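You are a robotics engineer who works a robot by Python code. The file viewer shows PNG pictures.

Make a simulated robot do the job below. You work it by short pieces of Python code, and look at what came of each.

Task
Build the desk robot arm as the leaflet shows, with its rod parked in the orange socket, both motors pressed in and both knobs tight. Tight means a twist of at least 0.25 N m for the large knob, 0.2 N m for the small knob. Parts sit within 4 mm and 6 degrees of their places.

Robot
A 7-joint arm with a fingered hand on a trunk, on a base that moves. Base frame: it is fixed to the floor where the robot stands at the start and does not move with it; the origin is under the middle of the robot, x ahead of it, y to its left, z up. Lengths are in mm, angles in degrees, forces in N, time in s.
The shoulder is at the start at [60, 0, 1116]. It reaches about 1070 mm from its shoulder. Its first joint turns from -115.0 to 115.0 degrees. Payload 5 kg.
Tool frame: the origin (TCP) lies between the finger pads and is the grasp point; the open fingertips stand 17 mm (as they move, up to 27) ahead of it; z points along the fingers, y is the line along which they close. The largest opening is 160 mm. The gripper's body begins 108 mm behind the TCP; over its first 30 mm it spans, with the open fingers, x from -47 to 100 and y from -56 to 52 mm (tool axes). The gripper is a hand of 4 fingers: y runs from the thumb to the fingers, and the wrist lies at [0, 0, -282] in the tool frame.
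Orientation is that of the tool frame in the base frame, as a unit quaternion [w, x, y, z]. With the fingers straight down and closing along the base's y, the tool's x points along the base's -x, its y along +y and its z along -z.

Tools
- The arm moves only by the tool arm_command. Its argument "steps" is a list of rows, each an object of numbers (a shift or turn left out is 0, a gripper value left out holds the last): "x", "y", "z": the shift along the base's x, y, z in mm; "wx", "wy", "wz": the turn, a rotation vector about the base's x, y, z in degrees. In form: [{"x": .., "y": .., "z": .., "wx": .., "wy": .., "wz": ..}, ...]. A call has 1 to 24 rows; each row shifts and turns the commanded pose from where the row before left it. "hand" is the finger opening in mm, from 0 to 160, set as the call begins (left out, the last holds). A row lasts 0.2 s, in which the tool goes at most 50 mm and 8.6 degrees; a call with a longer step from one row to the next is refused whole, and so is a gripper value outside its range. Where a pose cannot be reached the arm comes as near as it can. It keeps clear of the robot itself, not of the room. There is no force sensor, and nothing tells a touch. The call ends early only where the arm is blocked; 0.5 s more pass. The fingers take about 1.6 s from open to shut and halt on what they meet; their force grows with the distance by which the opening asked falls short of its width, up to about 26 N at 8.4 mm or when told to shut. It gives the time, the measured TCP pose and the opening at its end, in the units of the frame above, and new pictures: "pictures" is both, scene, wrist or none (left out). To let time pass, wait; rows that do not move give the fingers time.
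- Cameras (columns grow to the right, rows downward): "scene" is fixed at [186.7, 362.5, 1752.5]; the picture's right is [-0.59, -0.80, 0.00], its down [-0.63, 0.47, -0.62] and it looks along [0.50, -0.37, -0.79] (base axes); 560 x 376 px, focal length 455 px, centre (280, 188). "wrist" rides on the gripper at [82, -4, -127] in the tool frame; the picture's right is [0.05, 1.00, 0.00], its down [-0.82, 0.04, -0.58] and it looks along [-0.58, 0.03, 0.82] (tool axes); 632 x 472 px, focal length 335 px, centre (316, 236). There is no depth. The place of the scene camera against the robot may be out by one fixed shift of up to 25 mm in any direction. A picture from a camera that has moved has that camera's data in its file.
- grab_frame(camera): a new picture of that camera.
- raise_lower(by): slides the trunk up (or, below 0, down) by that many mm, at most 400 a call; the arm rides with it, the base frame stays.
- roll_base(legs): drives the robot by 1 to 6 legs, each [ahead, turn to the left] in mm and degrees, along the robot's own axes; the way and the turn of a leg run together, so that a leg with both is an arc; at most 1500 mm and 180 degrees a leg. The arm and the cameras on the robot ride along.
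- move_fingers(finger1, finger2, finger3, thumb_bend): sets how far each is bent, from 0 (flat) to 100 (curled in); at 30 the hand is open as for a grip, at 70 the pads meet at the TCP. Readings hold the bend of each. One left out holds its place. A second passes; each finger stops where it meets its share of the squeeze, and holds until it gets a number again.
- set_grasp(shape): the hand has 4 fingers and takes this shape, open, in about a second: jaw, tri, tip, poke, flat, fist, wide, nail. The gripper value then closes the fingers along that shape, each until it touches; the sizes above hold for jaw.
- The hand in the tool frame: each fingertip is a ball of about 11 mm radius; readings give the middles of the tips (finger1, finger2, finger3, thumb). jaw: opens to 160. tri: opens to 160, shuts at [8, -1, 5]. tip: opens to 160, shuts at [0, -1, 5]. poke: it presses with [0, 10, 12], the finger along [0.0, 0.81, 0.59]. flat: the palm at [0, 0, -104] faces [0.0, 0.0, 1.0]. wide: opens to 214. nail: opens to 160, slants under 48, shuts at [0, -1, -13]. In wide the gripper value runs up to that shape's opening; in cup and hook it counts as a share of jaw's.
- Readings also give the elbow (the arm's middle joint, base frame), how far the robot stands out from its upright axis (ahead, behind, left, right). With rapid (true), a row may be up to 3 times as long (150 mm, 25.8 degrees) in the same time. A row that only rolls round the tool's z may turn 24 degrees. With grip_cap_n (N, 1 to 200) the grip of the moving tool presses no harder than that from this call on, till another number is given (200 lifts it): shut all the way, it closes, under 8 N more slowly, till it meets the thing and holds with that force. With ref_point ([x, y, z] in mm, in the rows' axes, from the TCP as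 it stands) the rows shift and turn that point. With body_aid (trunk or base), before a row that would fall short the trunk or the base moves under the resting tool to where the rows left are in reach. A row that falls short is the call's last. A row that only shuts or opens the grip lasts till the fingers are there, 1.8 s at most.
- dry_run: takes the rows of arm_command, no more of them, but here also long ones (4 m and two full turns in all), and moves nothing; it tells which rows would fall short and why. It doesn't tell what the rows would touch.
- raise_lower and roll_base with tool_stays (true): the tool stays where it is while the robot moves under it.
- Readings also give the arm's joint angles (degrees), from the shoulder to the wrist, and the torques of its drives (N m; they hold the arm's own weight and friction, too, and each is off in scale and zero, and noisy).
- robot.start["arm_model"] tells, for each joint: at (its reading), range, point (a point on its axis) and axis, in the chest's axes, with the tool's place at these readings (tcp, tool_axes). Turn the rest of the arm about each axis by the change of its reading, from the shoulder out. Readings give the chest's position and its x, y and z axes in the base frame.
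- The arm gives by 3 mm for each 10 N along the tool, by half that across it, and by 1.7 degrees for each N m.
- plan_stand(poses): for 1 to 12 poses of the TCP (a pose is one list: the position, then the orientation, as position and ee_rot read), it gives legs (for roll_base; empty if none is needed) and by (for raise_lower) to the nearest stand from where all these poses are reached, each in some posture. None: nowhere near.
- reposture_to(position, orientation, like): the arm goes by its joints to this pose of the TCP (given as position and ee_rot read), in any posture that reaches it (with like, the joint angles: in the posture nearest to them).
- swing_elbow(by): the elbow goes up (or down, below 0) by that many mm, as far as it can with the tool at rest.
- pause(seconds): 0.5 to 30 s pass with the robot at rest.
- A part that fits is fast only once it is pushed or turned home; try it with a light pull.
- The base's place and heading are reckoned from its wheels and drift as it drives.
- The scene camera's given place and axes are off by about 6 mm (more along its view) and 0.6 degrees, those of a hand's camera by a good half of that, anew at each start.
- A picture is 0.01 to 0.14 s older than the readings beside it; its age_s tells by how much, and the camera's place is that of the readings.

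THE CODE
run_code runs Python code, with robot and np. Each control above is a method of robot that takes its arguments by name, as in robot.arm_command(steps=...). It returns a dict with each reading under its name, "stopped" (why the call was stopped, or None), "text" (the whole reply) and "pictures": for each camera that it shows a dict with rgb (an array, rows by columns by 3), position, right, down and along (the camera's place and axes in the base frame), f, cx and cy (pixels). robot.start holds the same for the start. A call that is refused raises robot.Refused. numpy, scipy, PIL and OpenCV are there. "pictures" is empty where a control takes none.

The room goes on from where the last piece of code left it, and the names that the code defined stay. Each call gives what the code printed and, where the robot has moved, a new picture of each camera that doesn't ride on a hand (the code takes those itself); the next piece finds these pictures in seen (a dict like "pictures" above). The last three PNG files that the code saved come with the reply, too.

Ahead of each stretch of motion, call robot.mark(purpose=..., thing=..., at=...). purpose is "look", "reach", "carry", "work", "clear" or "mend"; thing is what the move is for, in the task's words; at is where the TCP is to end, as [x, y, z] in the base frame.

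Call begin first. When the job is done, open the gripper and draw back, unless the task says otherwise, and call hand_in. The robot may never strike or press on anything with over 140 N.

Request:
begin()

```text
The code runs in /workdir/runs/start0.
time_s: 0.0
position: [436.7, -326.4, 1085.4]
ee_rot: [0.0, 0.0, 1.0, 0.0]
opening: 159.9
shape: jaw
bend: [30.0, 30.0, 30.0, 30.0]
fingertips: [[29.7, 89.9, 6.6], [0.1, 90.4, 7.3], [-30.1, 89.9, 6.8], [0.4, -92.3, 4.2]]
joint angles: [52.8, 12.7, 13.7, 100.9, -25.6, 79.0, -150.5]
joint torques: [0.4, -18.47, 0.26, -10.77, -0.06, -0.13, -0.02]
elbow: [139.1, -92.4, 1484.1]
trunk travel left (down, up): [-725.0, 265.0]
robot x, y, heading: [0.0, 0.6, 0.0]
stands out: [502.0, 302.0, 345.0, 434.0]
chest position: [0.2, 0.6, 1115.7]
chest axes: [[1.0, 0.0, 0.0], [0.0, 1.0, 0.0], [0.0, 0.0, 1.0]]
at 0 s; pictures: scene
```

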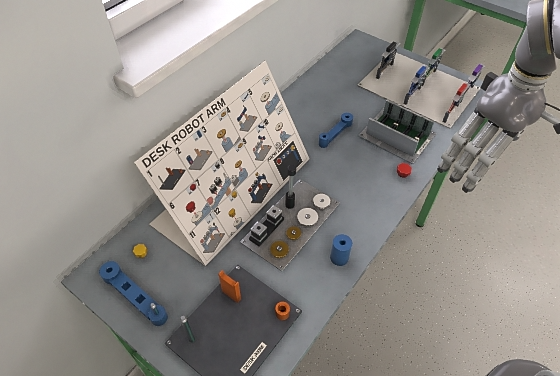

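```python
import numpy as np, cv2
from PIL import Image
print(robot.start.keys())
print(robot.start['arm_model'])
for k,v in robot.start['pictures'].items():
    print(k,{a:b for a,b in v.items() if a!='rgb'})
s=robot.grab_frame(camera='scene'); print(s.keys()); print(s['text'])
w=robot.grab_frame(camera='wrist'); print(w['text'])
S=s['pictures']['scene']; W=w['pictures']['wrist']
print({a:b for a,b in W.items() if a!='rgb'})
Image.fromarray(S['rgb']).resize((1680,1128),Image.LANCZOS).save('s.png')
Image.fromarray(W['rgb']).resize((1264,944),Image.LANCZOS).save('w.png')
```

```text
dict_keys(['stopped', 'text', 'time_s', 'position', 'ee_rot', 'opening', 'shape', 'bend', 'fingertips', 'joint angles', 'joint torques', 'elbow', 'trunk travel left (down, up)', 'robot x, y, heading', 'stands out', 'chest position', 'chest axes', 'pictures', 'arm_model'])
{'at': [52.78, 12.66, 13.7, 100.88, -25.64, 78.99, -150.52], 'range': [[-112.0, 112.0], [-18.0, 155.0], [-147.0, 147.0], [2.0, 147.0], [-164.0, 164.0], [-164.0, 164.0], [-172.0, 172.0]], 'point': [[60.0, 0.0, -99.9], [60.0, 0.1, 0.1], [75.3, -20.2, 113.3], [141.4, -91.6, 369.1], [243.2, -174.4, 356.0], [436.5, -326.1, 250.9], [436.5, -326.1, 180.9]], 'axis': [[0.0, 0.0, -1.0], [0.7963, 0.6049, 0.0], [0.1325, -0.1744, 0.9757], [0.6338, 0.7717, 0.0519], [0.7233, -0.5676, -0.3932], [0.7539, 0.426, -0.5002], [0.0, -0.0001, -1.0]], 'slides': [False, False, False, False, False, False, False], 'tcp': [436.6, -326.1, -30.9], 'tool_axes': [[-1.0, 0.0, 0.0], [0.0, 1.0, -0.0001], [0.0, -0.0001, -1.0]]}
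scene {'position': array([ 186.7,  362.5, 1752.5]), 'right': array([-0.594 , -0.8044,  0.    ]), 'down': array([-0.6334,  0.4677, -0.6165]), 'along': array([ 0.4959, -0.3662, -0.7874]), 'f': 455.2, 'cx': 280.0, 'cy': 188.0, 'age_s': 0.09}
wrist {'position': array([ 354.7, -330.3, 1212.8]), 'right': array([-5.200e-02,  9.987e-01, -9.000e-04]), 'down': array([0.8161, 0.0431, 0.5763]), 'along': array([ 0.5756,  0.0292, -0.8172]), 'f': 335.3, 'cx': 316.0, 'cy': 236.0, 'age_s': 0.117}
dict_keys(['stopped', 'text', 'taken', 'pictures'])
taken
taken
{'position': array([ 354.7, -330.3, 1212.8]), 'right': array([-5.200e-02,  9.987e-01, -9.000e-04]), 'down': array([0.8161, 0.0431, 0.5763]), 'along': array([ 0.5756,  0.0292, -0.8172]), 'f': 335.3, 'cx': 316.0, 'cy': 236.0, 'age_s': 0.117}
at 0 s; pictures: s.png, w.png
```

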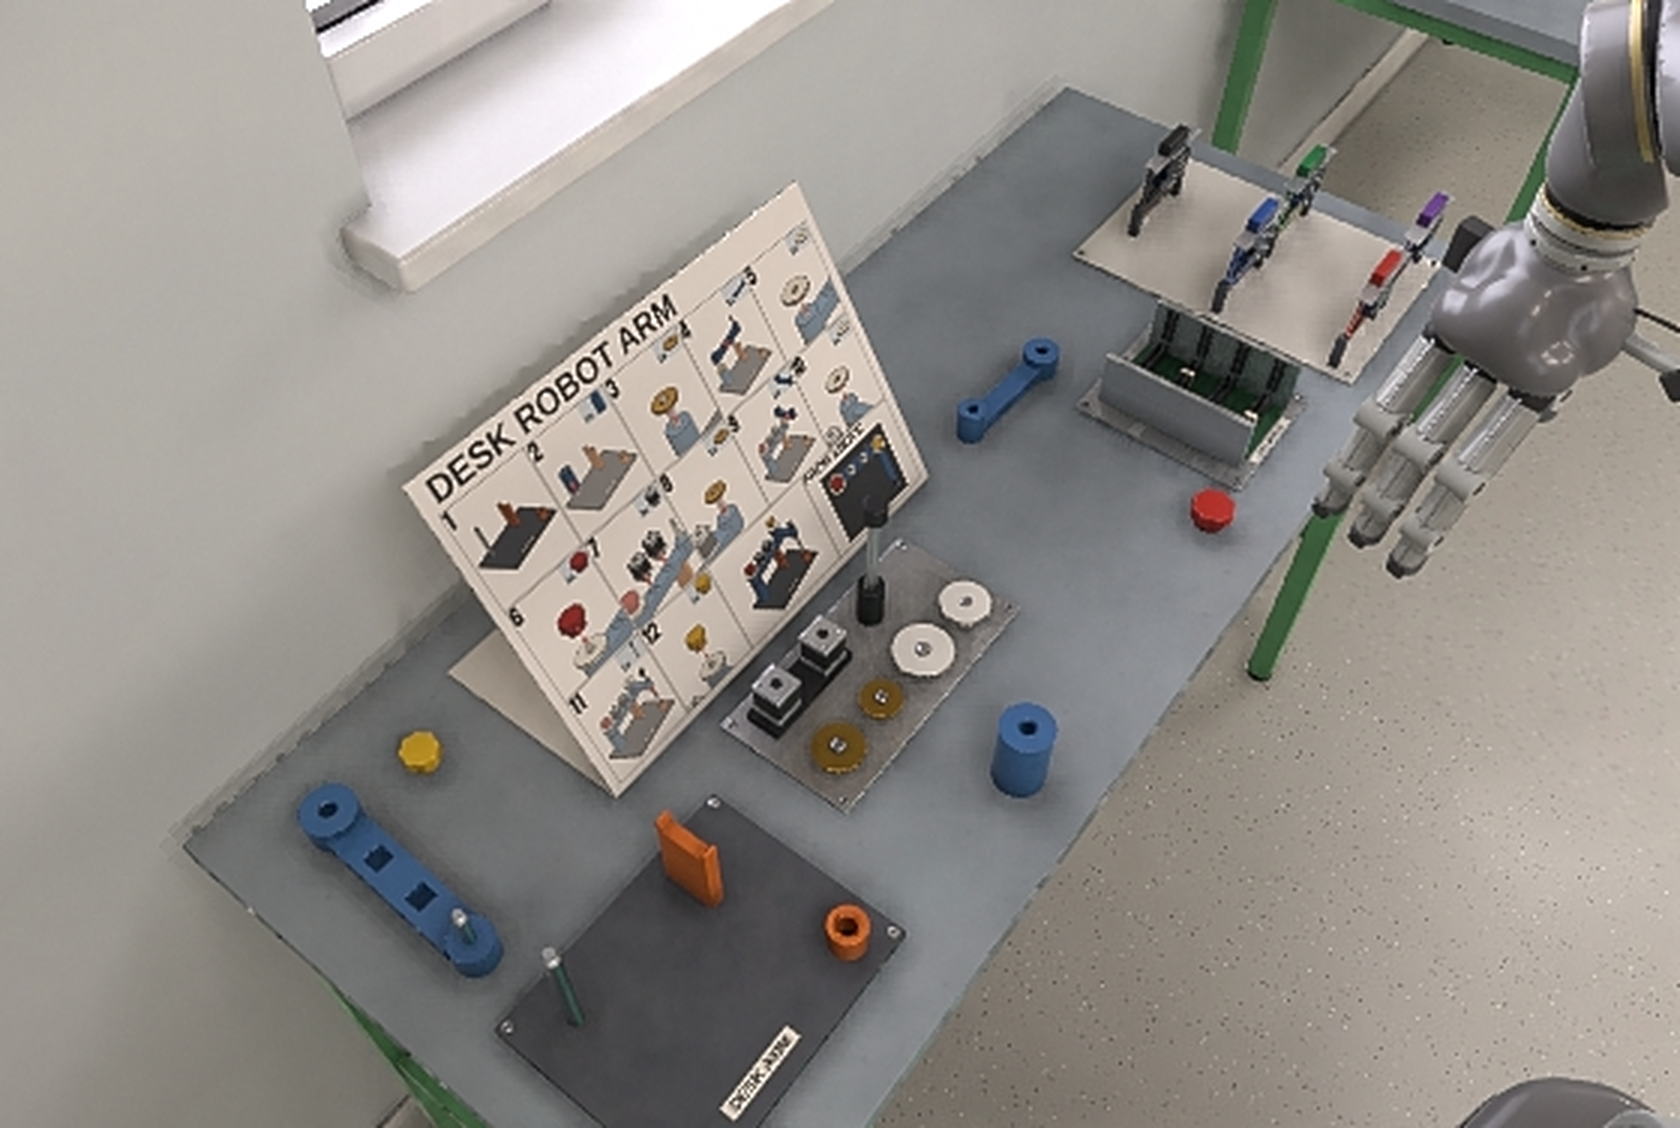

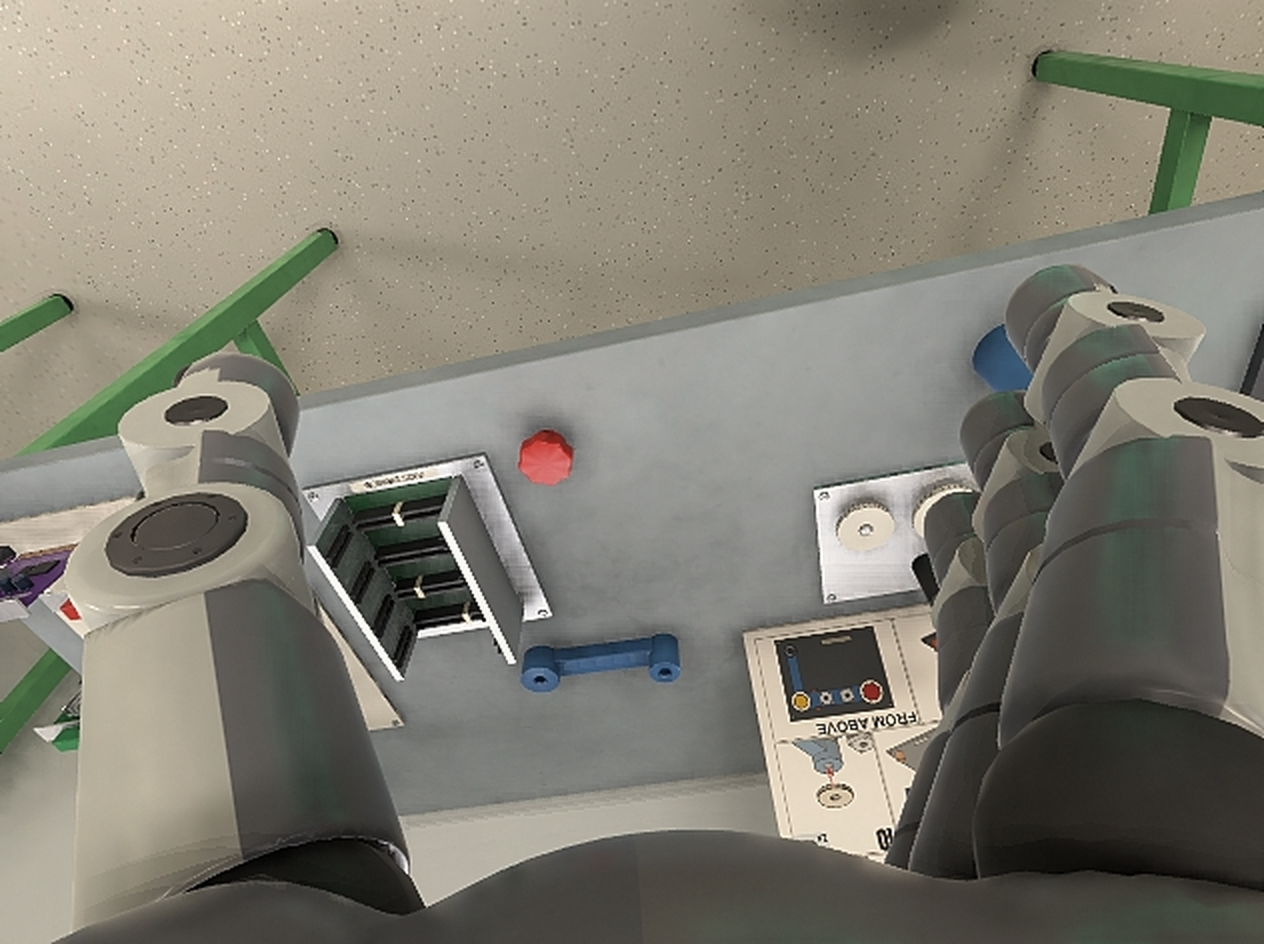

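```python
from scipy.spatial.transform import Rotation as Rot
def ray(c,u,v):
    d=np.array(c['along'])+np.array(c['right'])*(u-c['cx'])/c['f']+np.array(c['down'])*(v-c['cy'])/c['f']
    return np.array(c['position'],float),d/np.linalg.norm(d)
def onz(c,u,v,z):
    o,d=ray(c,u,v); return o+d*(z-o[2])/d[2]
def proj(c,p):
    q=np.array(p,float)-c['position']; z=q@c['along']
    return np.stack([c['cx']+c['f']*(q@c['right'])/z, c['cy']+c['f']*(q@c['down'])/z],-1)
def tri(obs):
    A=np.zeros((3,3));b=np.zeros(3)
    for c,u,v in obs:
        o,d=ray(c,u,v);M=np.eye(3)-np.outer(d,d);A+=M;b+=M@o
    p=np.linalg.solve(A,b)
    return p,[np.round(proj(c,p)-[u,v],1) for c,u,v in obs]
def crop(c,x0,y0,x1,y1,k,name=None,rot=False):
    im=Image.fromarray(c['rgb']).crop((x0,y0,x1,y1)).resize(((x1-x0)*k,(y1-y0)*k),Image.BICUBIC)
    if rot: im=im.rotate(180)
    if name: im.save(name)
    return im
S0=S;W0=W
np.set_printoptions(precision=1,suppress=True)
for n,a,b in [('redknob',(1213,507),(546,459)),('trayscrew',(1012,608),(824,495)),('trayscrew2',(901,546),(831,597)),('forearm hi',(1041,350),(541,679)),('forearm lo',(971,409),(666,671)),('gear',(965,601),(866,530)),('leaflet corner',(929,474),(743,632)),('screw',(1238,484),(479,463)),('screw',(1085,405),(543,613))]:
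    print(n,tri([(S,a[0]/3,a[1]/3),(W,b[0]/2,b[1]/2)]))
src=np.float32([[403,487],[797,181],[929,474],[616,797]])/3-0.5
M=cv2.getPerspectiveTransform(src,np.float32([[0,0],[1500,0],[1500,1100],[0,1100]]))
Image.fromarray(cv2.warpPerspective(S['rgb'],M,(1500,1100),flags=cv2.INTER_CUBIC)).save('leaf.png')
```

```text
redknob (array([ 626.1, -378.3,  819. ]), [array([0.2, 0.7]), array([-0.4,  1.2])])
trayscrew (array([ 656.5, -168.4,  804.8]), [array([0.1, 0.2]), array([-0.1,  0.4])])
trayscrew2 (array([ 770. , -136.3,  799.8]), [array([0.1, 0.3]), array([-0.1,  0.4])])
forearm hi (array([ 869.9, -388.4,  820.3]), [array([-0.1,  0.7]), array([-0.5,  0.9])])
forearm lo (array([ 843. , -275.7,  827.9]), [array([0. , 0.7]), array([-0.4,  1. ])])
gear (array([ 679.3, -133.8,  817.4]), [array([0.1, 0.3]), array([-0.1,  0.6])])
leaflet corner (array([ 818.2, -207.1,  802.6]), [array([0.1, 1. ]), array([-0.5,  1.5])])
screw (array([ 639.9, -428.9,  805.4]), [array([0. , 0.2]), array([-0.1,  0.3])])
screw (array([ 800.2, -386.3,  802.9]), [array([-0. ,  0.4]), array([-0.3,  0.5])])
at 0 s; pictures: leaf.png
```

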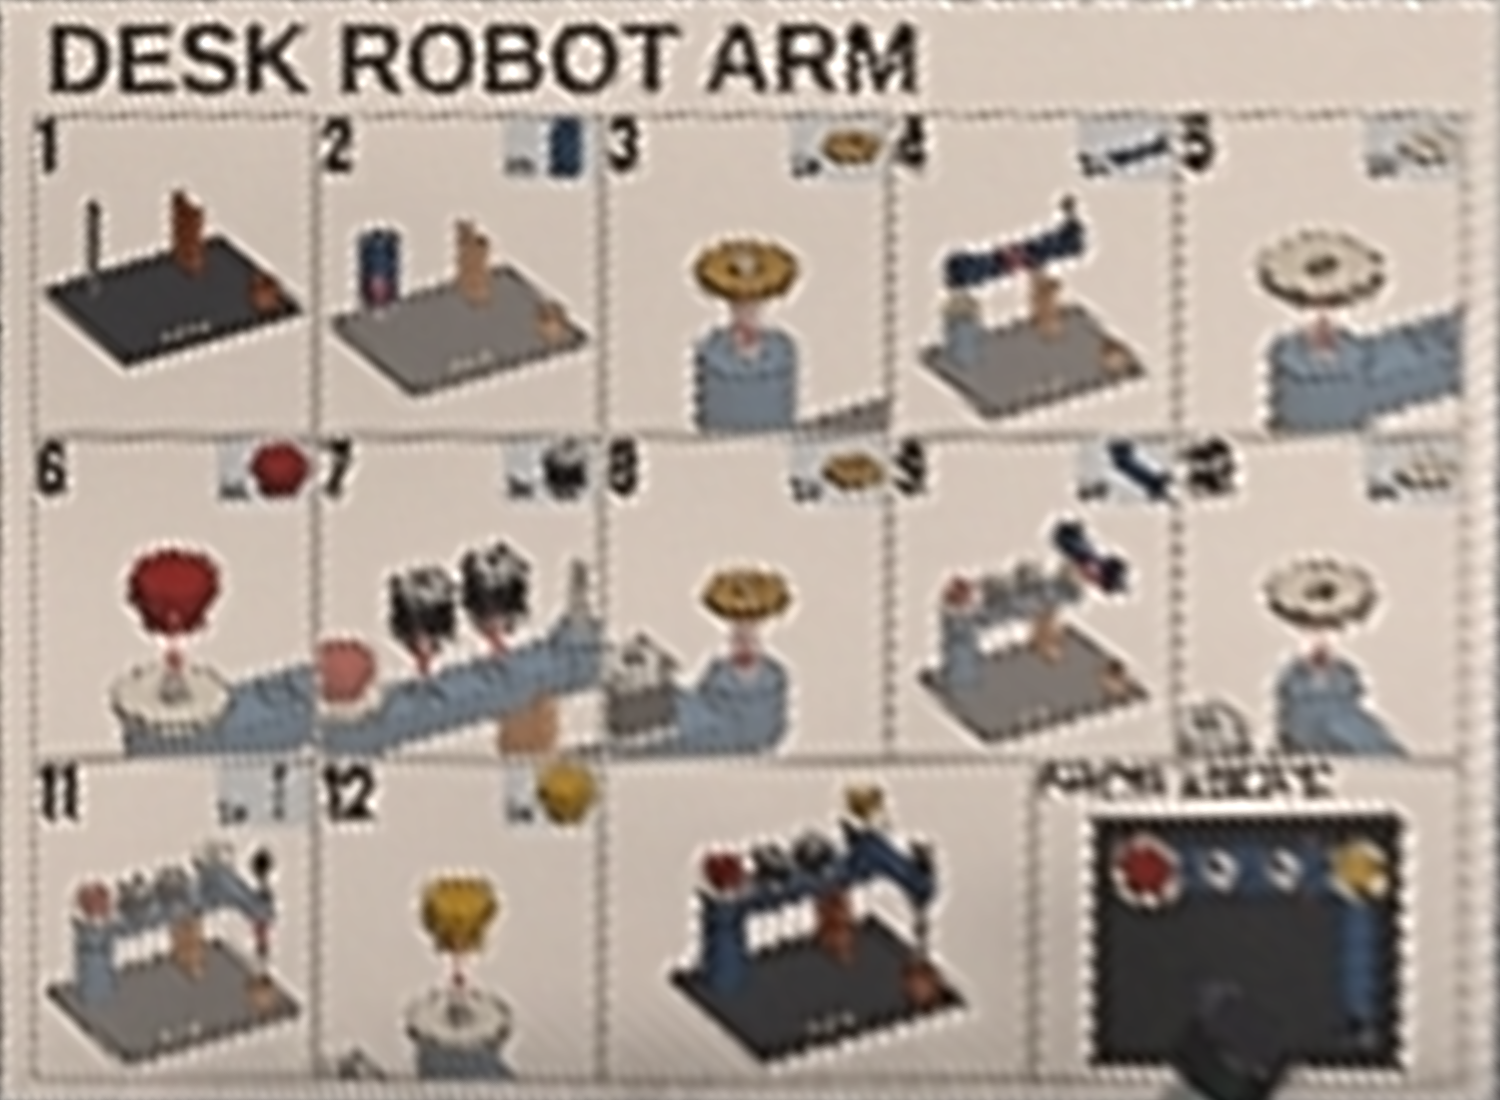

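```python
Z=799
for n,a,z in [('column base',(1019,772),Z),('column top',(1027,727),Z+70),('bolt base',(577,1022),Z+6),('bolt top',(550,958),Z+116),('socket',(847,922),Z+35),
 ('plate c1',(714,795),Z+6),('plate c2',(906,934),Z+6),('plate c3',(497,1028),Z+6),('post b',(714,903),Z+6),('post t1',(663,818),Z+80),('post t2',(712,853),Z+80),
 ('arm big',(328,808),Z+25),('arm pin base',(470,941),Z+25),('arm pin top',(459,917),Z+65),('yellow',(419,748),Z+20),('brassL',(838,746),Z+18),('brassS',(881,697),Z+18),('whiteL',(922,649),Z+18),('whiteS',(965,601),Z+18),
 ('motor1',(777,684),Z+45),('motor2',(822,633),Z+45),('rodbase',(870,615),Z+5),('rodtop',(875,505),Z+150),('leafBL',(616,797),Z),('leafBR',(929,474),Z),
 ('desk c1',(183,848),Z),('desk c2',(1065,87),Z),('desk front',(875,1127),Z),('desk front',(1300,540),Z),('desk side',(480,1127),Z)]:
    print(n,onz(S,a[0]/3,a[1]/3,z))
def vert(c,base,top,z0):
    b=onz(c,base[0],base[1],z0); o,d=ray(c,*top)
    t=((b-o)[:2]@d[:2])/(d[:2]@d[:2]); return b,o+t*d
for n,b,t,z in [('col',(1019,772),(1027,727),Z),('bolt',(577,1022),(550,958),Z+6),('rod',(870,615),(875,505),Z+4),('post',(716,903),(712,853),Z+6)]:
    print(n,vert(S,np.array(b)/3,np.array(t)/3,z))
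crop(S,80,230,320,376,6,'a.png');crop(S,220,140,380,290,8,'b.png')
```

```text
column base [534.6 -70.7 799. ]
column top [534.5 -69.  869. ]
bolt base [565.9 310.6 805. ]
bolt top [567.8 310.1 915. ]
socket [503.  122.8 834. ]
plate c1 [658.  136.3 805. ]
plate c2 [480.1  86.2 805. ]
plate c3 [595.3 357.5 805. ]
post b [583.1 185.3 805. ]
post t1 [627.4 193.1 879. ]
post t2 [584.  179.9 879. ]
arm big [813.  382.1 824. ]
arm pin base [654.  343.9 824. ]
arm pin top [654.  342.9 864. ]
yellow [823.4 303.3 819. ]
brassL [630.3  36.9 817. ]
brassS [646.3 -18.1 817. ]
whiteL [663.4 -74.1 817. ]
whiteS [ 680.4 -134.5  817. ]
motor1 [691.5  51.6 844. ]
motor2 [710.3  -5.9 844. ]
rodbase [724.1 -66.3 804. ]
rodtop [723.3 -67.4 949. ]
leafBL [705.1 197.5 799. ]
leafBR [ 823.8 -211.4  799. ]
desk c1 [863.5 485.5 799. ]
desk c2 [1218.9 -741.1  799. ]
desk front [387.7 184.9 799. ]
desk front [ 563.6 -429.9  799. ]
desk side [545.  397.9 799. ]
col (array([534.6, -70.7, 799. ]), array([535.4, -70.1, 866.8]))
bolt (array([565.9, 310.6, 805. ]), array([565.9, 310.3, 919.4]))
rod (array([724.7, -66.8, 803. ]), array([723.8, -67.8, 948.1]))
post (array([582.2, 184.1, 805. ]), array([581. , 181.4, 885.7]))
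at 0 s; pictures: a.png, b.png
```

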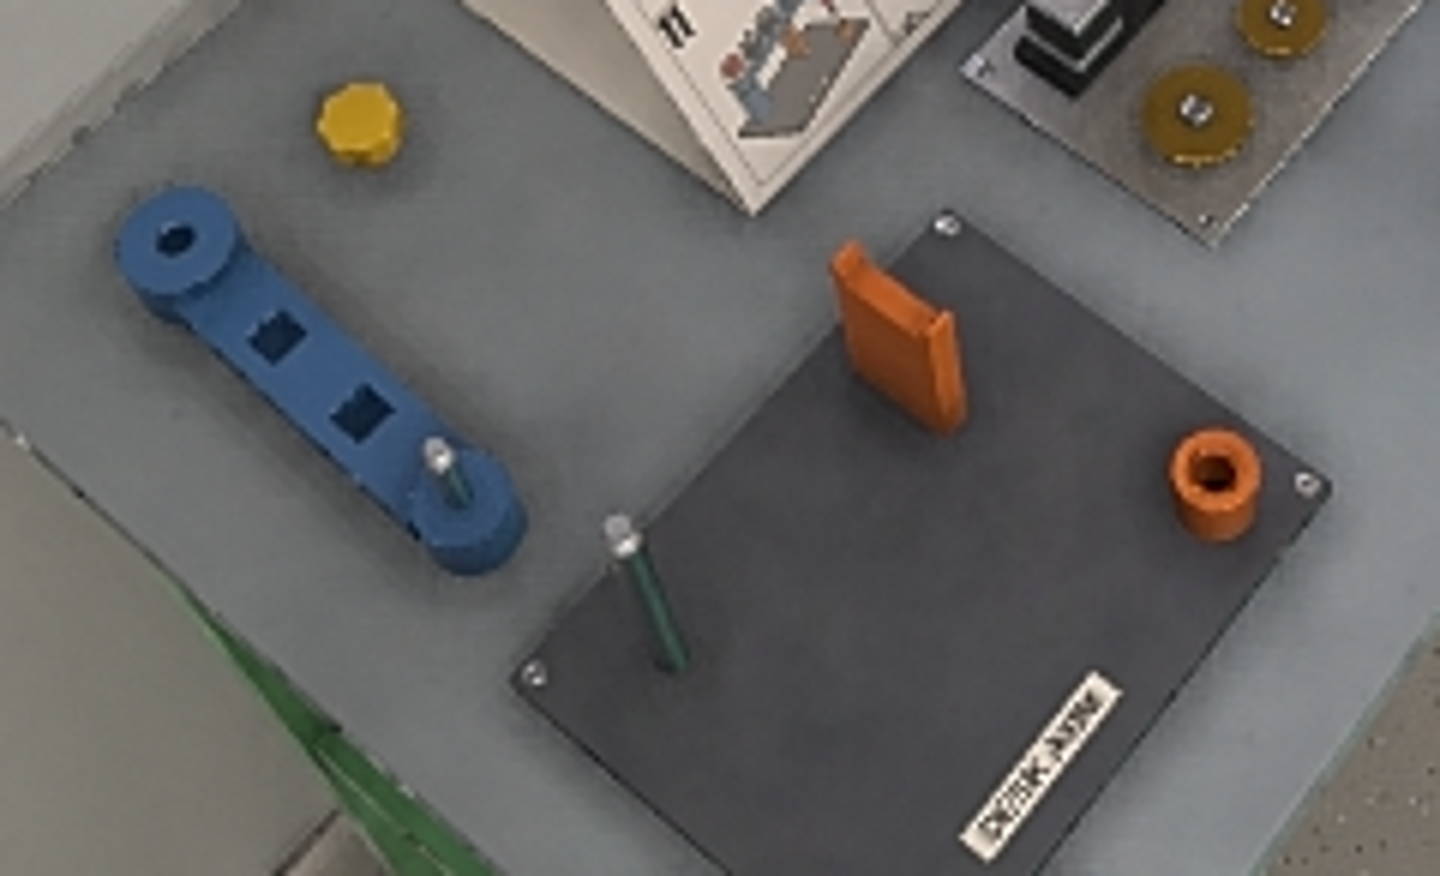

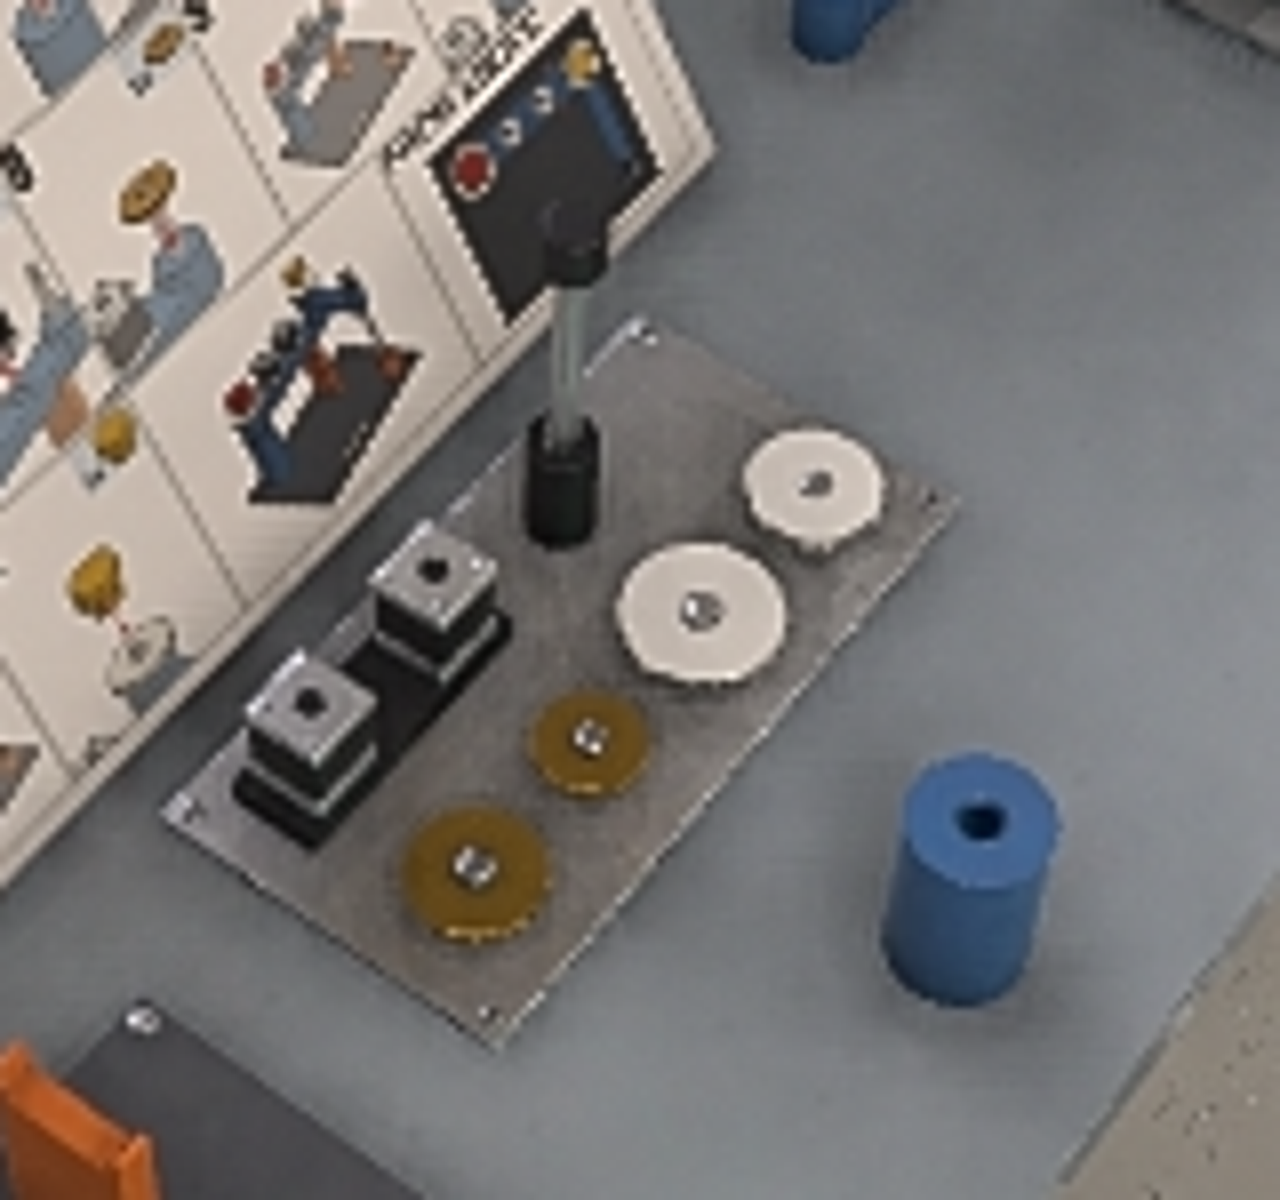

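```python
print('legs',onz(W,520,33.5,0),onz(W,163,119,0),onz(W,33,152,0),onz(S,1260/3,675/3,0))
TH=np.radians(16); E1=np.array([np.cos(TH),np.sin(TH),0]);E2=np.array([-np.sin(TH),np.cos(TH),0]);EZ=np.array([0,0,1.])
# leaflet top corners: same lateral coordinate as bottom corners
for b,t in [((616,797),(403,487)),((929,474),(797,181))]:
    B=onz(S,b[0]/3,b[1]/3,799);o,d=ray(S,t[0]/3,t[1]/3);T=o+d*((B-o)@E2)/(d@E2);print(B,T,(T-B)@E1,T[2]-B[2])
R0=np.diag([-1.,1,-1])
def Rpsi(psi): return Rot.from_euler('z',psi,degrees=True).as_matrix()@R0
def q_of(R):
    q=Rot.from_matrix(R).as_quat(); return [float(q[3]),float(q[0]),float(q[1]),float(q[2])]
def R_of(q): return Rot.from_quat([q[1],q[2],q[3],q[0]]).as_matrix()
poses=[[535,-70,860]+q_of(Rpsi(0)),[566,310,1000]+q_of(Rpsi(0)),[740,365,815]+q_of(Rpsi(-166)),[856,-332,815]+q_of(Rpsi(-77)),[856,-332,900]+q_of(Rpsi(-77)),[823,303,815]+q_of(Rpsi(0)),[823,303,950]+q_of(Rpsi(0)),[503,123,1100]+q_of(Rpsi(0)),[626,-378,815]+q_of(Rpsi(0))]
r=robot.plan_stand(poses=poses);print(r['text'])
```

```text
legs [407.8 305.1   0. ] [ 729.5 -856.4    0. ] [  878.6 -1371.1     0. ] [ 734.4 -841.9   -0. ]
[705.1 197.5 799. ] [ 848.3  238.6 1062.5] 149.04384500316436 263.4857893698387
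[ 823.8 -211.4  799. ] [ 967.7 -170.1 1059.2] 149.78311647376444 260.1934953382755
legs: [[0.0, -18.4], [237.2, 0.0], [0.0, 18.4]]
by: 200.0
at 0 s; pictures: scene
```

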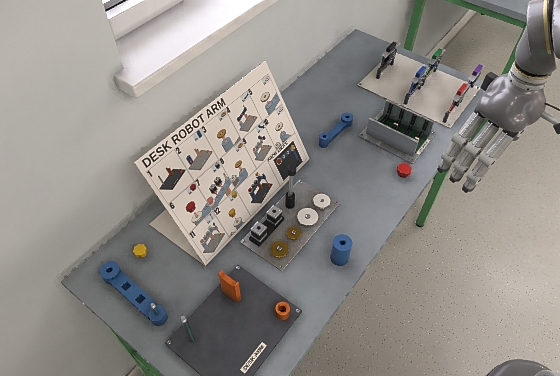

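```python
AM=robot.start['arm_model']
J0=np.array(AM['at']);JP=np.array(AM['point']);JA=np.array(AM['axis']);JA/=np.linalg.norm(JA,axis=1)[:,None];JR=np.array(AM['range'])
def fk(j):
    R=np.eye(3);t=np.zeros(3);pts=[]
    for i in range(7):
        pts.append(R@JP[i]+t)
        Ri=Rot.from_rotvec(JA[i]*np.radians(j[i]-J0[i])).as_matrix()
        t=R@(JP[i]-Ri@JP[i])+t;R=R@Ri
    return R@np.array(AM['tcp'])+t,R@np.array(AM['tool_axes']).T,pts
from scipy.optimize import least_squares
def ik(p,R,chest,j0,w=0.01,head=0):
    H=Rot.from_euler('z',head,degrees=True).as_matrix()
    p=H.T@(np.array(p)-chest);R=H.T@R
    def f(j):
        a,b,_=fk(j);return np.r_[a-p,200*Rot.from_matrix(b@R.T).as_rotvec(),w*(j-j0)]
    lo=JR[:,0].copy();hi=JR[:,1].copy();lo[6]=-700;hi[6]=700
    s=least_squares(f,np.clip(j0,lo+1,hi-1),bounds=(lo,hi))
    return s.x,np.linalg.norm(s.fun[:6])
print(np.linalg.norm(JP[3]-JP[1]),np.linalg.norm(JP[5]-JP[3]))
tests=dict(col=([535,-70,860],0),bolt=([566,310,1000],0),boltlo=([566,310,860],0),arm=([745,365,815],0),fore=([856,-332,815],0),forehi=([856,-332,920],0),yel=([823,303,815],0),sock=([503,123,1080],0),socklo=([503,123,900],0),red=([626,-378,815],0),gear=([646,-18,815],0))
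for ch in [(100,-10,1116),(130,-20,1116),(160,-20,1116),(130,-20,1200)]:
    print(ch)
    for n,(p,psi) in tests.items():
        j,e=ik(p,Rpsi(psi),np.array(ch),J0);print('  ',n,j,round(e,1))
```

```text
388.83910554366827 395.02594851477795
(100, -10, 1116)
   col [ 23.3  19.1  15.4 133.5 -18.9  32.9 -97.9] 0.0
   bolt [-13.7  22.1  29.9 103.9 -31.3  67.3 -59.6] 0.0
   boltlo [-25.6  33.   15.4 109.  -25.2  46.2 -53.2] 0.0
   arm [-27.1  58.4  10.1  66.6 -28.2  65.4 -69.5] 0.0
   fore [  27.2   73.8    7.9   35.3  -32.4   84.5 -136.8] 0.0
   forehi [  26.7   67.7    6.9   31.9  -35.8   96.7 -142.4] 0.0
   yel [-21.   65.1   9.5  52.9 -30.2  73.7 -81. ] 0.0
   sock [ 31.1  -9.2  48.1 122.9 -13.3  74.8 -97.7] 0.0
   socklo [  5.7  13.2  28.7 134.7 -21.4  39.8 -68.6] 0.0
   red [  45.5   45.4    9.8   93.   -23.3   49.5 -133.8] 0.0
   gear [  8.6  34.6   9.  114.9 -19.2  36.3 -92. ] 0.0
(130, -20, 1116)
   col [ 23.9  16.1  16.6 138.6 -18.1  30.4 -96.3] 0.0
   bolt [-14.3  20.1  32.1 107.1 -30.7  66.  -56.1] 0.0
   boltlo [-27.9  31.4  16.  112.2 -25.   44.5 -49.2] 0.0
   arm [-28.7  55.5  10.2  72.5 -27.2  61.9 -65.8] 0.0
   fore [  29.1   65.6    9.    52.   -29.9   74.2 -131.9] 0.0
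   forehi [  29.    58.5    9.1   49.9  -33.    85.6 -136.6] 0.0
   yel [-22.   61.    9.9  61.4 -28.9  68.5 -76.7] 0.0
   sock [  33.9  -16.1   50.5  126.3   -7.8   76.4 -101.9] 0.0
   socklo [  6.   10.5  32.1 138.5 -20.1  38.3 -65.6] 0.0
   red [  46.9   42.2    9.8   99.5  -22.3   45.6 -133.4] 0.0
   gear [  7.3  31.9   8.6 120.4 -17.9  32.9 -89.9] 0.0
(160, -20, 1116)
   col [ 26.2  13.2  17.9 143.4 -17.   28.1 -96.8] 0.0
   bolt [-13.4  17.4  35.  111.2 -29.6  64.4 -53.4] 0.0
   boltlo [-29.3  29.2  16.8 116.3 -24.7  42.3 -45.7] 0.0
   arm [-29.7  52.2  10.2  79.2 -26.1  57.8 -62.5] 0.0
   fore [  31.    60.6    9.4   62.2  -28.3   68.  -129.8] 0.0
   forehi [  31.3   53.    10.1   60.5  -31.3   79.4 -134.3] 0.0
   yel [-22.4  56.8  10.1  70.  -27.6  63.4 -73.1] 0.0
   sock [ 18.1 -18.   37.7 130.   -9.5  76.5 -98.5] 0.0
   socklo [  8.7   7.2  36.6 142.8 -17.6  36.7 -64.7] 0.0
   red [  49.1   39.9    9.7  104.2  -21.5   42.8 -134.4] 0.0
   gear [  7.   29.3   8.1 125.7 -16.7  29.6 -89.2] 0.0
(130, -20, 1200)
   col [   8.4   29.6    0.2  138.    -4.    14.4 -101.5] 0.0
   bolt [-21.5  26.4  23.7 111.  -28.5  53.  -50.7] 0.0
   boltlo [-39.1  40.3   2.6 111.6 -11.9  32.6 -54.1] 0.0
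   arm [-30.7  63.5   6.9  70.3 -22.9  54.5 -64.8] 0.0
   fore [  28.7   73.6    8.6   48.9  -28.4   68.1 -129.8] 0.0
   forehi [  29.1   63.9    9.    52.1  -30.4   76.2 -132.6] 0.0
   yel [-23.1  68.9   7.9  58.9 -26.   61.8 -75.1] 0.0
   sock [ 25.9  -4.4  49.  133.6 -11.1  57.7 -85.2] 0.0
   socklo [-19.5  22.4   5.3 139.4 -11.8  21.2 -64.7] 0.0
   red [  45.3   51.4    7.6   97.5  -20.8   36.8 -130.2] 0.0
   gear [ -0.2  42.9   0.1 118.4  -5.7  21.6 -95. ] 0.0
at 0 s; pictures: none, as the robot has not moved
```

```python
for z in (0,150,300,450,800,1000,1200):
    print(z,[onz(S,u/3,v/3,z) for u,v in [(1462,1125),(1500,1090),(1560,1079),(1620,1092),(1679,1120)]])
print(onz(W,435,10,0),onz(W,435,0,0),onz(W,390,0,0),onz(W,475,0,0))
print(onz(W,630,50,0),onz(W,630,50,300))
crop(S,440,290,560,376,8,'a.png');crop(W,330,0,632,120,4,'b.png')
```

```text
0 [array([ 128. , -547.6,    0. ]), array([ 126.6, -620.4,    0. ]), array([  90.2, -692.4,    0. ]), array([  35.9, -739.2,    0. ]), array([ -27.5, -768.2,    0. ])]
150 [array([ 133. , -469.7,  150. ]), array([ 131.7, -536.3,  150. ]), array([  98.5, -602.1,  150. ]), array([  48.8, -644.9,  150. ]), array([  -9.2, -671.4,  150. ])]
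300 [array([ 138. , -391.8,  300. ]), array([ 136.9, -452.2,  300. ]), array([ 106.7, -511.8,  300. ]), array([  61.7, -550.6,  300. ]), array([   9.2, -574.7,  300. ])]
450 [array([ 143.1, -313.9,  450. ]), array([ 142., -368.,  450.]), array([ 115. , -421.5,  450. ]), array([  74.6, -456.3,  450. ]), array([  27.5, -477.9,  450. ])]
800 [array([ 154.8, -132.2,  800. ]), array([ 154. , -171.7,  800. ]), array([ 134.3, -210.9,  800. ]), array([ 104.7, -236.3,  800. ]), array([  70.3, -252.1,  800. ])]
1000 [array([ 161.5,  -28.3, 1000. ]), array([ 160.9,  -59.6, 1000. ]), array([ 145.3,  -90.5, 1000. ]), array([ 121.9, -110.5, 1000. ]), array([  94.7, -123. , 1000. ])]
1200 [array([ 168.2,   75.6, 1200. ]), array([ 167.7,   52.6, 1200. ]), array([ 156.3,   29.9, 1200. ]), array([ 139.2,   15.2, 1200. ]), array([ 119.2,    6. , 1200. ])]
[361.8  26.3   0. ] [337.6  20.    0. ] [ 344.5 -112.9    0. ] [331.4 138.1   0. ]
[433.8 672.3   0. ] [414.2 424.3 300. ]
at 0 s; pictures: a.png, b.png
```

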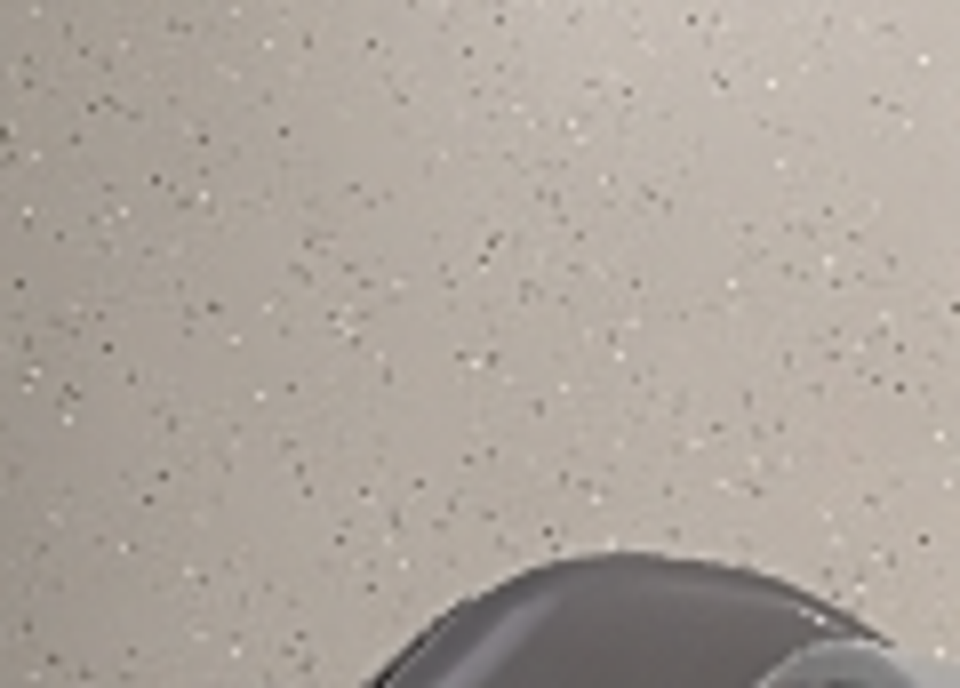

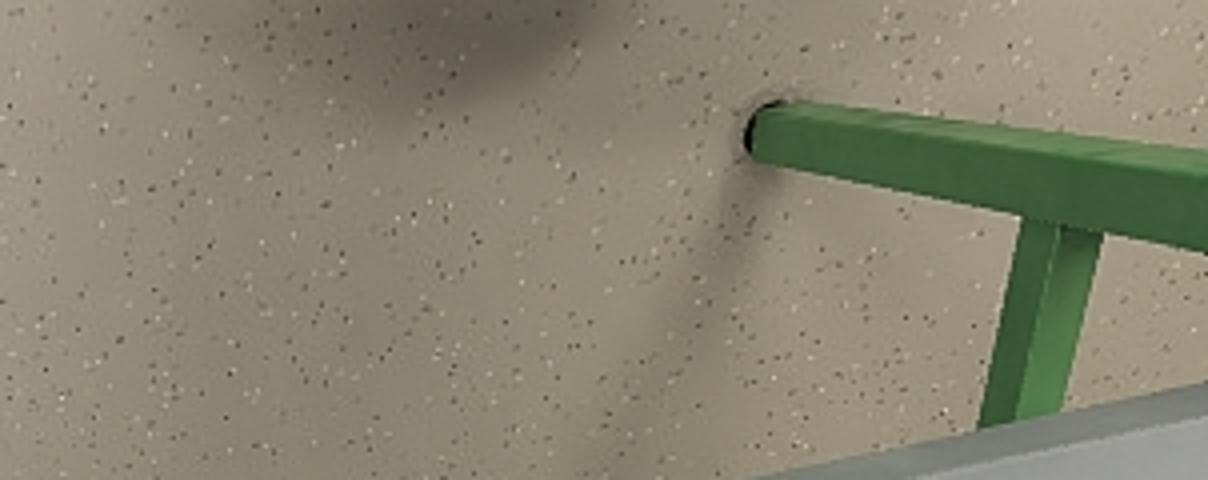

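```python
robot.mark(purpose='reach',thing='column (stand that reaches all parts)',at=[562,-326,1085])
r=robot.roll_base(legs=[[125,0]]);print(r['text'])
LAST=r
VW={}   # wrist views
def grab(name=None,k=2,save=True):
    c=robot.grab_frame(camera='wrist')['pictures']['wrist']
    c=dict(c);c['p']=np.array(LAST['position'],float);c['R']=R_of(LAST['ee_rot']);c['tips']=np.array(LAST['fingertips']);c['j']=np.array(LAST['joint angles'])
    if name: VW[name]=c
    if save: Image.fromarray(c['rgb']).resize((632*k,472*k),Image.BICUBIC).save('w_%s.png'%name)
    return c
c=grab('v1');print({a:b for a,b in c.items() if a!='rgb'})
print({a:b for a,b in r['pictures']['scene'].items() if a!='rgb'})
```

```text
time_s: 1.3
position: [561.2, -327.2, 1086.2]
ee_rot: [0.0, 0.001, 1.0, 0.0]
opening: 159.9
shape: jaw
bend: [30.0, 30.0, 30.0, 30.0]
fingertips: [[29.7, 89.9, 6.6], [0.1, 90.4, 7.3], [-30.1, 89.9, 6.8], [0.4, -92.3, 4.2]]
joint angles: [52.8, 12.7, 13.7, 100.8, -25.7, 79.0, -150.5]
joint torques: [0.27, -18.22, 0.75, -10.7, 0.1, -0.24, -0.08]
elbow: [268.2, -92.5, 1485.6]
trunk travel left (down, up): [-725.0, 265.0]
robot x, y, heading: [128.4, -4.2, 0.2]
stands out: [501.0, 302.0, 345.0, 434.0]
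chest position: [125.5, -0.4, 1115.8]
chest axes: [[1.0, -0.001, 0.0009], [0.001, 1.0, 0.0], [-0.0009, 0.0, 1.0]]
{'position': array([ 481.5, -332.4, 1212.7]), 'right': array([-0.1,  1. ,  0. ]), 'down': array([0.8, 0. , 0.6]), 'along': array([ 0.6,  0. , -0.8]), 'f': 335.3, 'cx': 316.0, 'cy': 236.0, 'age_s': 0.092, 'p': array([ 561.2, -327.2, 1086.2]), 'R': array([[-1.,  0.,  0.],
       [ 0.,  1.,  0.],
       [ 0.,  0., -1.]]), 'tips': array([[ 29.7,  89.9,   6.6],
       [  0.1,  90.4,   7.3],
       [-30.1,  89.9,   6.8],
       [  0.4, -92.3,   4.2]]), 'j': array([  52.8,   12.7,   13.7,  100.8,  -25.7,   79. , -150.5])}
{'position': array([ 186.7,  362.5, 1752.5]), 'right': array([-0.6, -0.8,  0. ]), 'down': array([-0.6,  0.5, -0.6]), 'along': array([ 0.5, -0.4, -0.8]), 'f': 455.2, 'cx': 280.0, 'cy': 188.0, 'age_s': 0.097}
at 1 s; pictures: scene, w_v1.png
```

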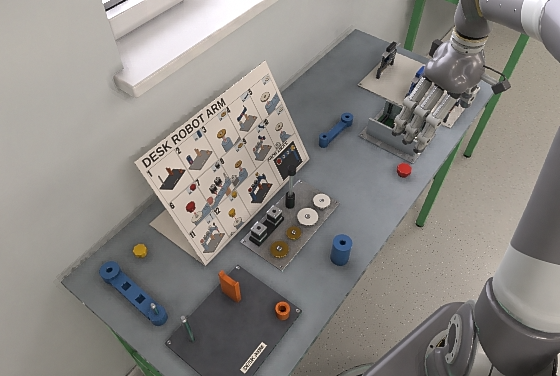

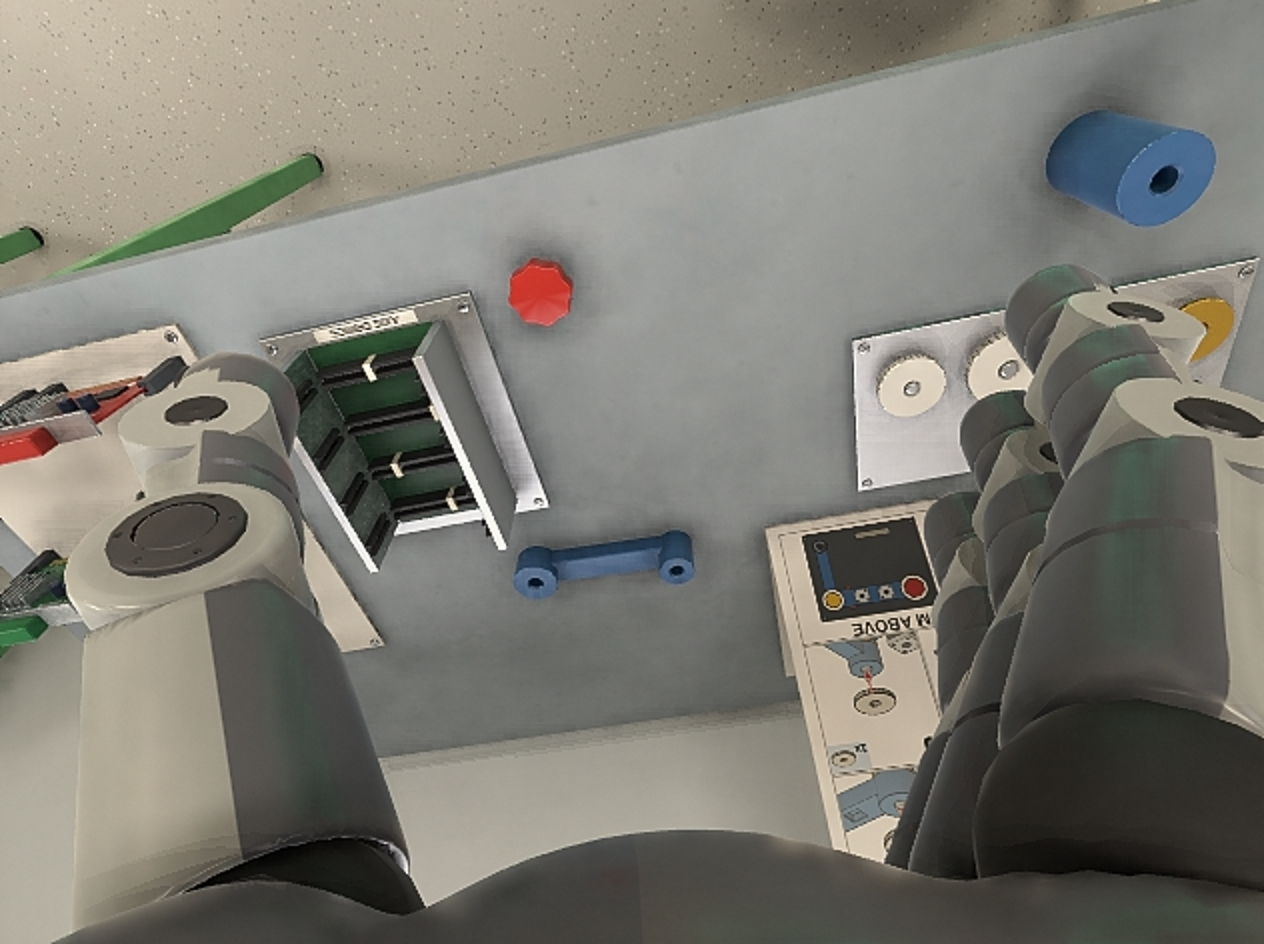

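```python
np.set_printoptions(precision=2,suppress=True)
def camR(c): return np.stack([c['right'],c['down'],c['along']],1)
Rs=R_of(robot.start['ee_rot']);ps=np.array(robot.start['position'])
CT=Rs.T@(W0['position']-ps);CR=Rs.T@camR(W0)
def tool_from_cam(c):
    R=Rot.from_matrix(camR(c)@CR.T).as_matrix();return c['position']-R@CT,R
def grab(name=None,k=2,save=True):
    c=dict(robot.grab_frame(camera='wrist')['pictures']['wrist'])
    c['p'],c['R']=tool_from_cam(c);c['tips']=np.array(LAST['fingertips']);c['j']=np.array(LAST['joint angles']);c['cmd']=(CMD[0].copy(),CMD[1].copy())
    if name: VW[name]=c
    if save: Image.fromarray(c['rgb']).resize((632*k,472*k),Image.BICUBIC).save('w_%s.png'%name)
    print('view',name,'tcp',c['p'],'rot err',np.degrees(Rot.from_matrix(c['R']@CMD[1].T).as_rotvec()),'cmd',CMD[0])
    return c
p,R=tool_from_cam(VW['v1']);print(p,np.degrees(Rot.from_matrix(R@R0.T).as_rotvec()))
VW['v1']['p'],VW['v1']['R']=p,R
CMD=[p.copy(),R.copy()]
def rows_for(wps,start=None):
    p0,Ra=start if start else CMD
    rows=[]
    for wp in wps:
        p1=np.array(wp[0],float);Rb=Ra if wp[1] is None else (Rpsi(wp[1]) if np.isscalar(wp[1]) else wp[1])
        step=wp[2] if len(wp)>2 else 45
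        rv=np.degrees(Rot.from_matrix(Rb@Ra.T).as_rotvec())
        n=max(1,int(np.ceil(max(np.linalg.norm(p1-p0)/step,np.linalg.norm(rv)/8.4)-1e-6)))
        d=(p1-p0)/n;w=rv/n
        rows+=[dict(x=float(d[0]),y=float(d[1]),z=float(d[2]),wx=float(w[0]),wy=float(w[1]),wz=float(w[2])) for _ in range(n)]
        p0,Ra=p1,Rb
    return rows,p0,Ra
def show(r):
    R=R_of(r['ee_rot'])
    print('t',r['time_s'],'pos',r['position'],'psi %.1f'%np.degrees(np.arctan2(-R[1,0],-R[0,0])),'zaxis',np.round(np.degrees(R[:2,2]),2),'open',r['opening'],'stopped',r['stopped'])
    print('  j',r['joint angles'],'tq',r['joint torques']);print('  tips',r['fingertips'],'bend',r['bend'])
def send(rows,**kw):
    global LAST
    for i in range(0,len(rows),24):
        r=robot.arm_command(steps=rows[i:i+24],**kw);LAST=r
        if r['stopped']:
            print('STOPPED',r['text']);break
    return r
def go(*wps,**kw):
    rows,p,R=rows_for(wps)
    r=send(rows,**kw);CMD[0],CMD[1]=p,R
    if r['stopped']: CMD[0],CMD[1]=np.array(r['position']),R_of(r['ee_rot'])
    show(r);return r
def hand(w,**kw):
    r=send([dict(x=0)],hand=w,**kw);show(r);return r
robot.mark(purpose='reach',thing='column',at=[535,-70,850])
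r=go(([540,-160,1005],20),hand=110)
print(r['text'])
c=grab('v2')
```

```text
[ 563.68 -328.4  1085.42] [ 0.09 -0.08 -0.06]
t 2.8 pos [539.0, -159.7, 1004.0] psi 20.1 zaxis [-0.17 -0.38] open 110.4 stopped None
  j [44.4, 2.5, 20.9, 126.4, -17.7, 60.0, -148.8] tq [0.26, -12.39, -0.3, -9.84, 0.03, -0.06, -0.06]
  tips [[29.6, 63.7, 7.4], [0.1, 64.4, 6.8], [-30.5, 64.3, 6.9], [0.4, -65.3, 5.2]] bend [43.0, 43.0, 43.0, 42.0]
time_s: 2.8
position: [539.0, -159.7, 1004.0]
ee_rot: [-0.002, -0.175, 0.985, -0.003]
opening: 110.4
shape: jaw
bend: [43.0, 43.0, 43.0, 42.0]
fingertips: [[29.6, 63.7, 7.4], [0.1, 64.4, 6.8], [-30.5, 64.3, 6.9], [0.4, -65.3, 5.2]]
joint angles: [44.4, 2.5, 20.9, 126.4, -17.7, 60.0, -148.8]
joint torques: [0.26, -12.39, -0.3, -9.84, 0.03, -0.06, -0.06]
elbow: [234.5, -26.3, 1501.1]
joints allow a turn about the tool's z of: [320.0, -20.0]
trunk travel left (down, up): [-725.0, 265.0]
robot x, y, heading: [128.3, -4.2, 0.2]
stands out: [480.0, 302.0, 345.0, 345.0]
chest position: [127.2, -0.6, 1116.6]
chest axes: [[1.0, -0.001, -0.0002], [0.001, 1.0, 0.0002], [0.0002, -0.0002, 1.0]]
view v2 tcp [ 540.15 -159.24 1004.81] rot err [-0.21  0.06  0.09] cmd [ 540. -160. 1005.]
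at 3 s; pictures: scene, w_v2.png
```

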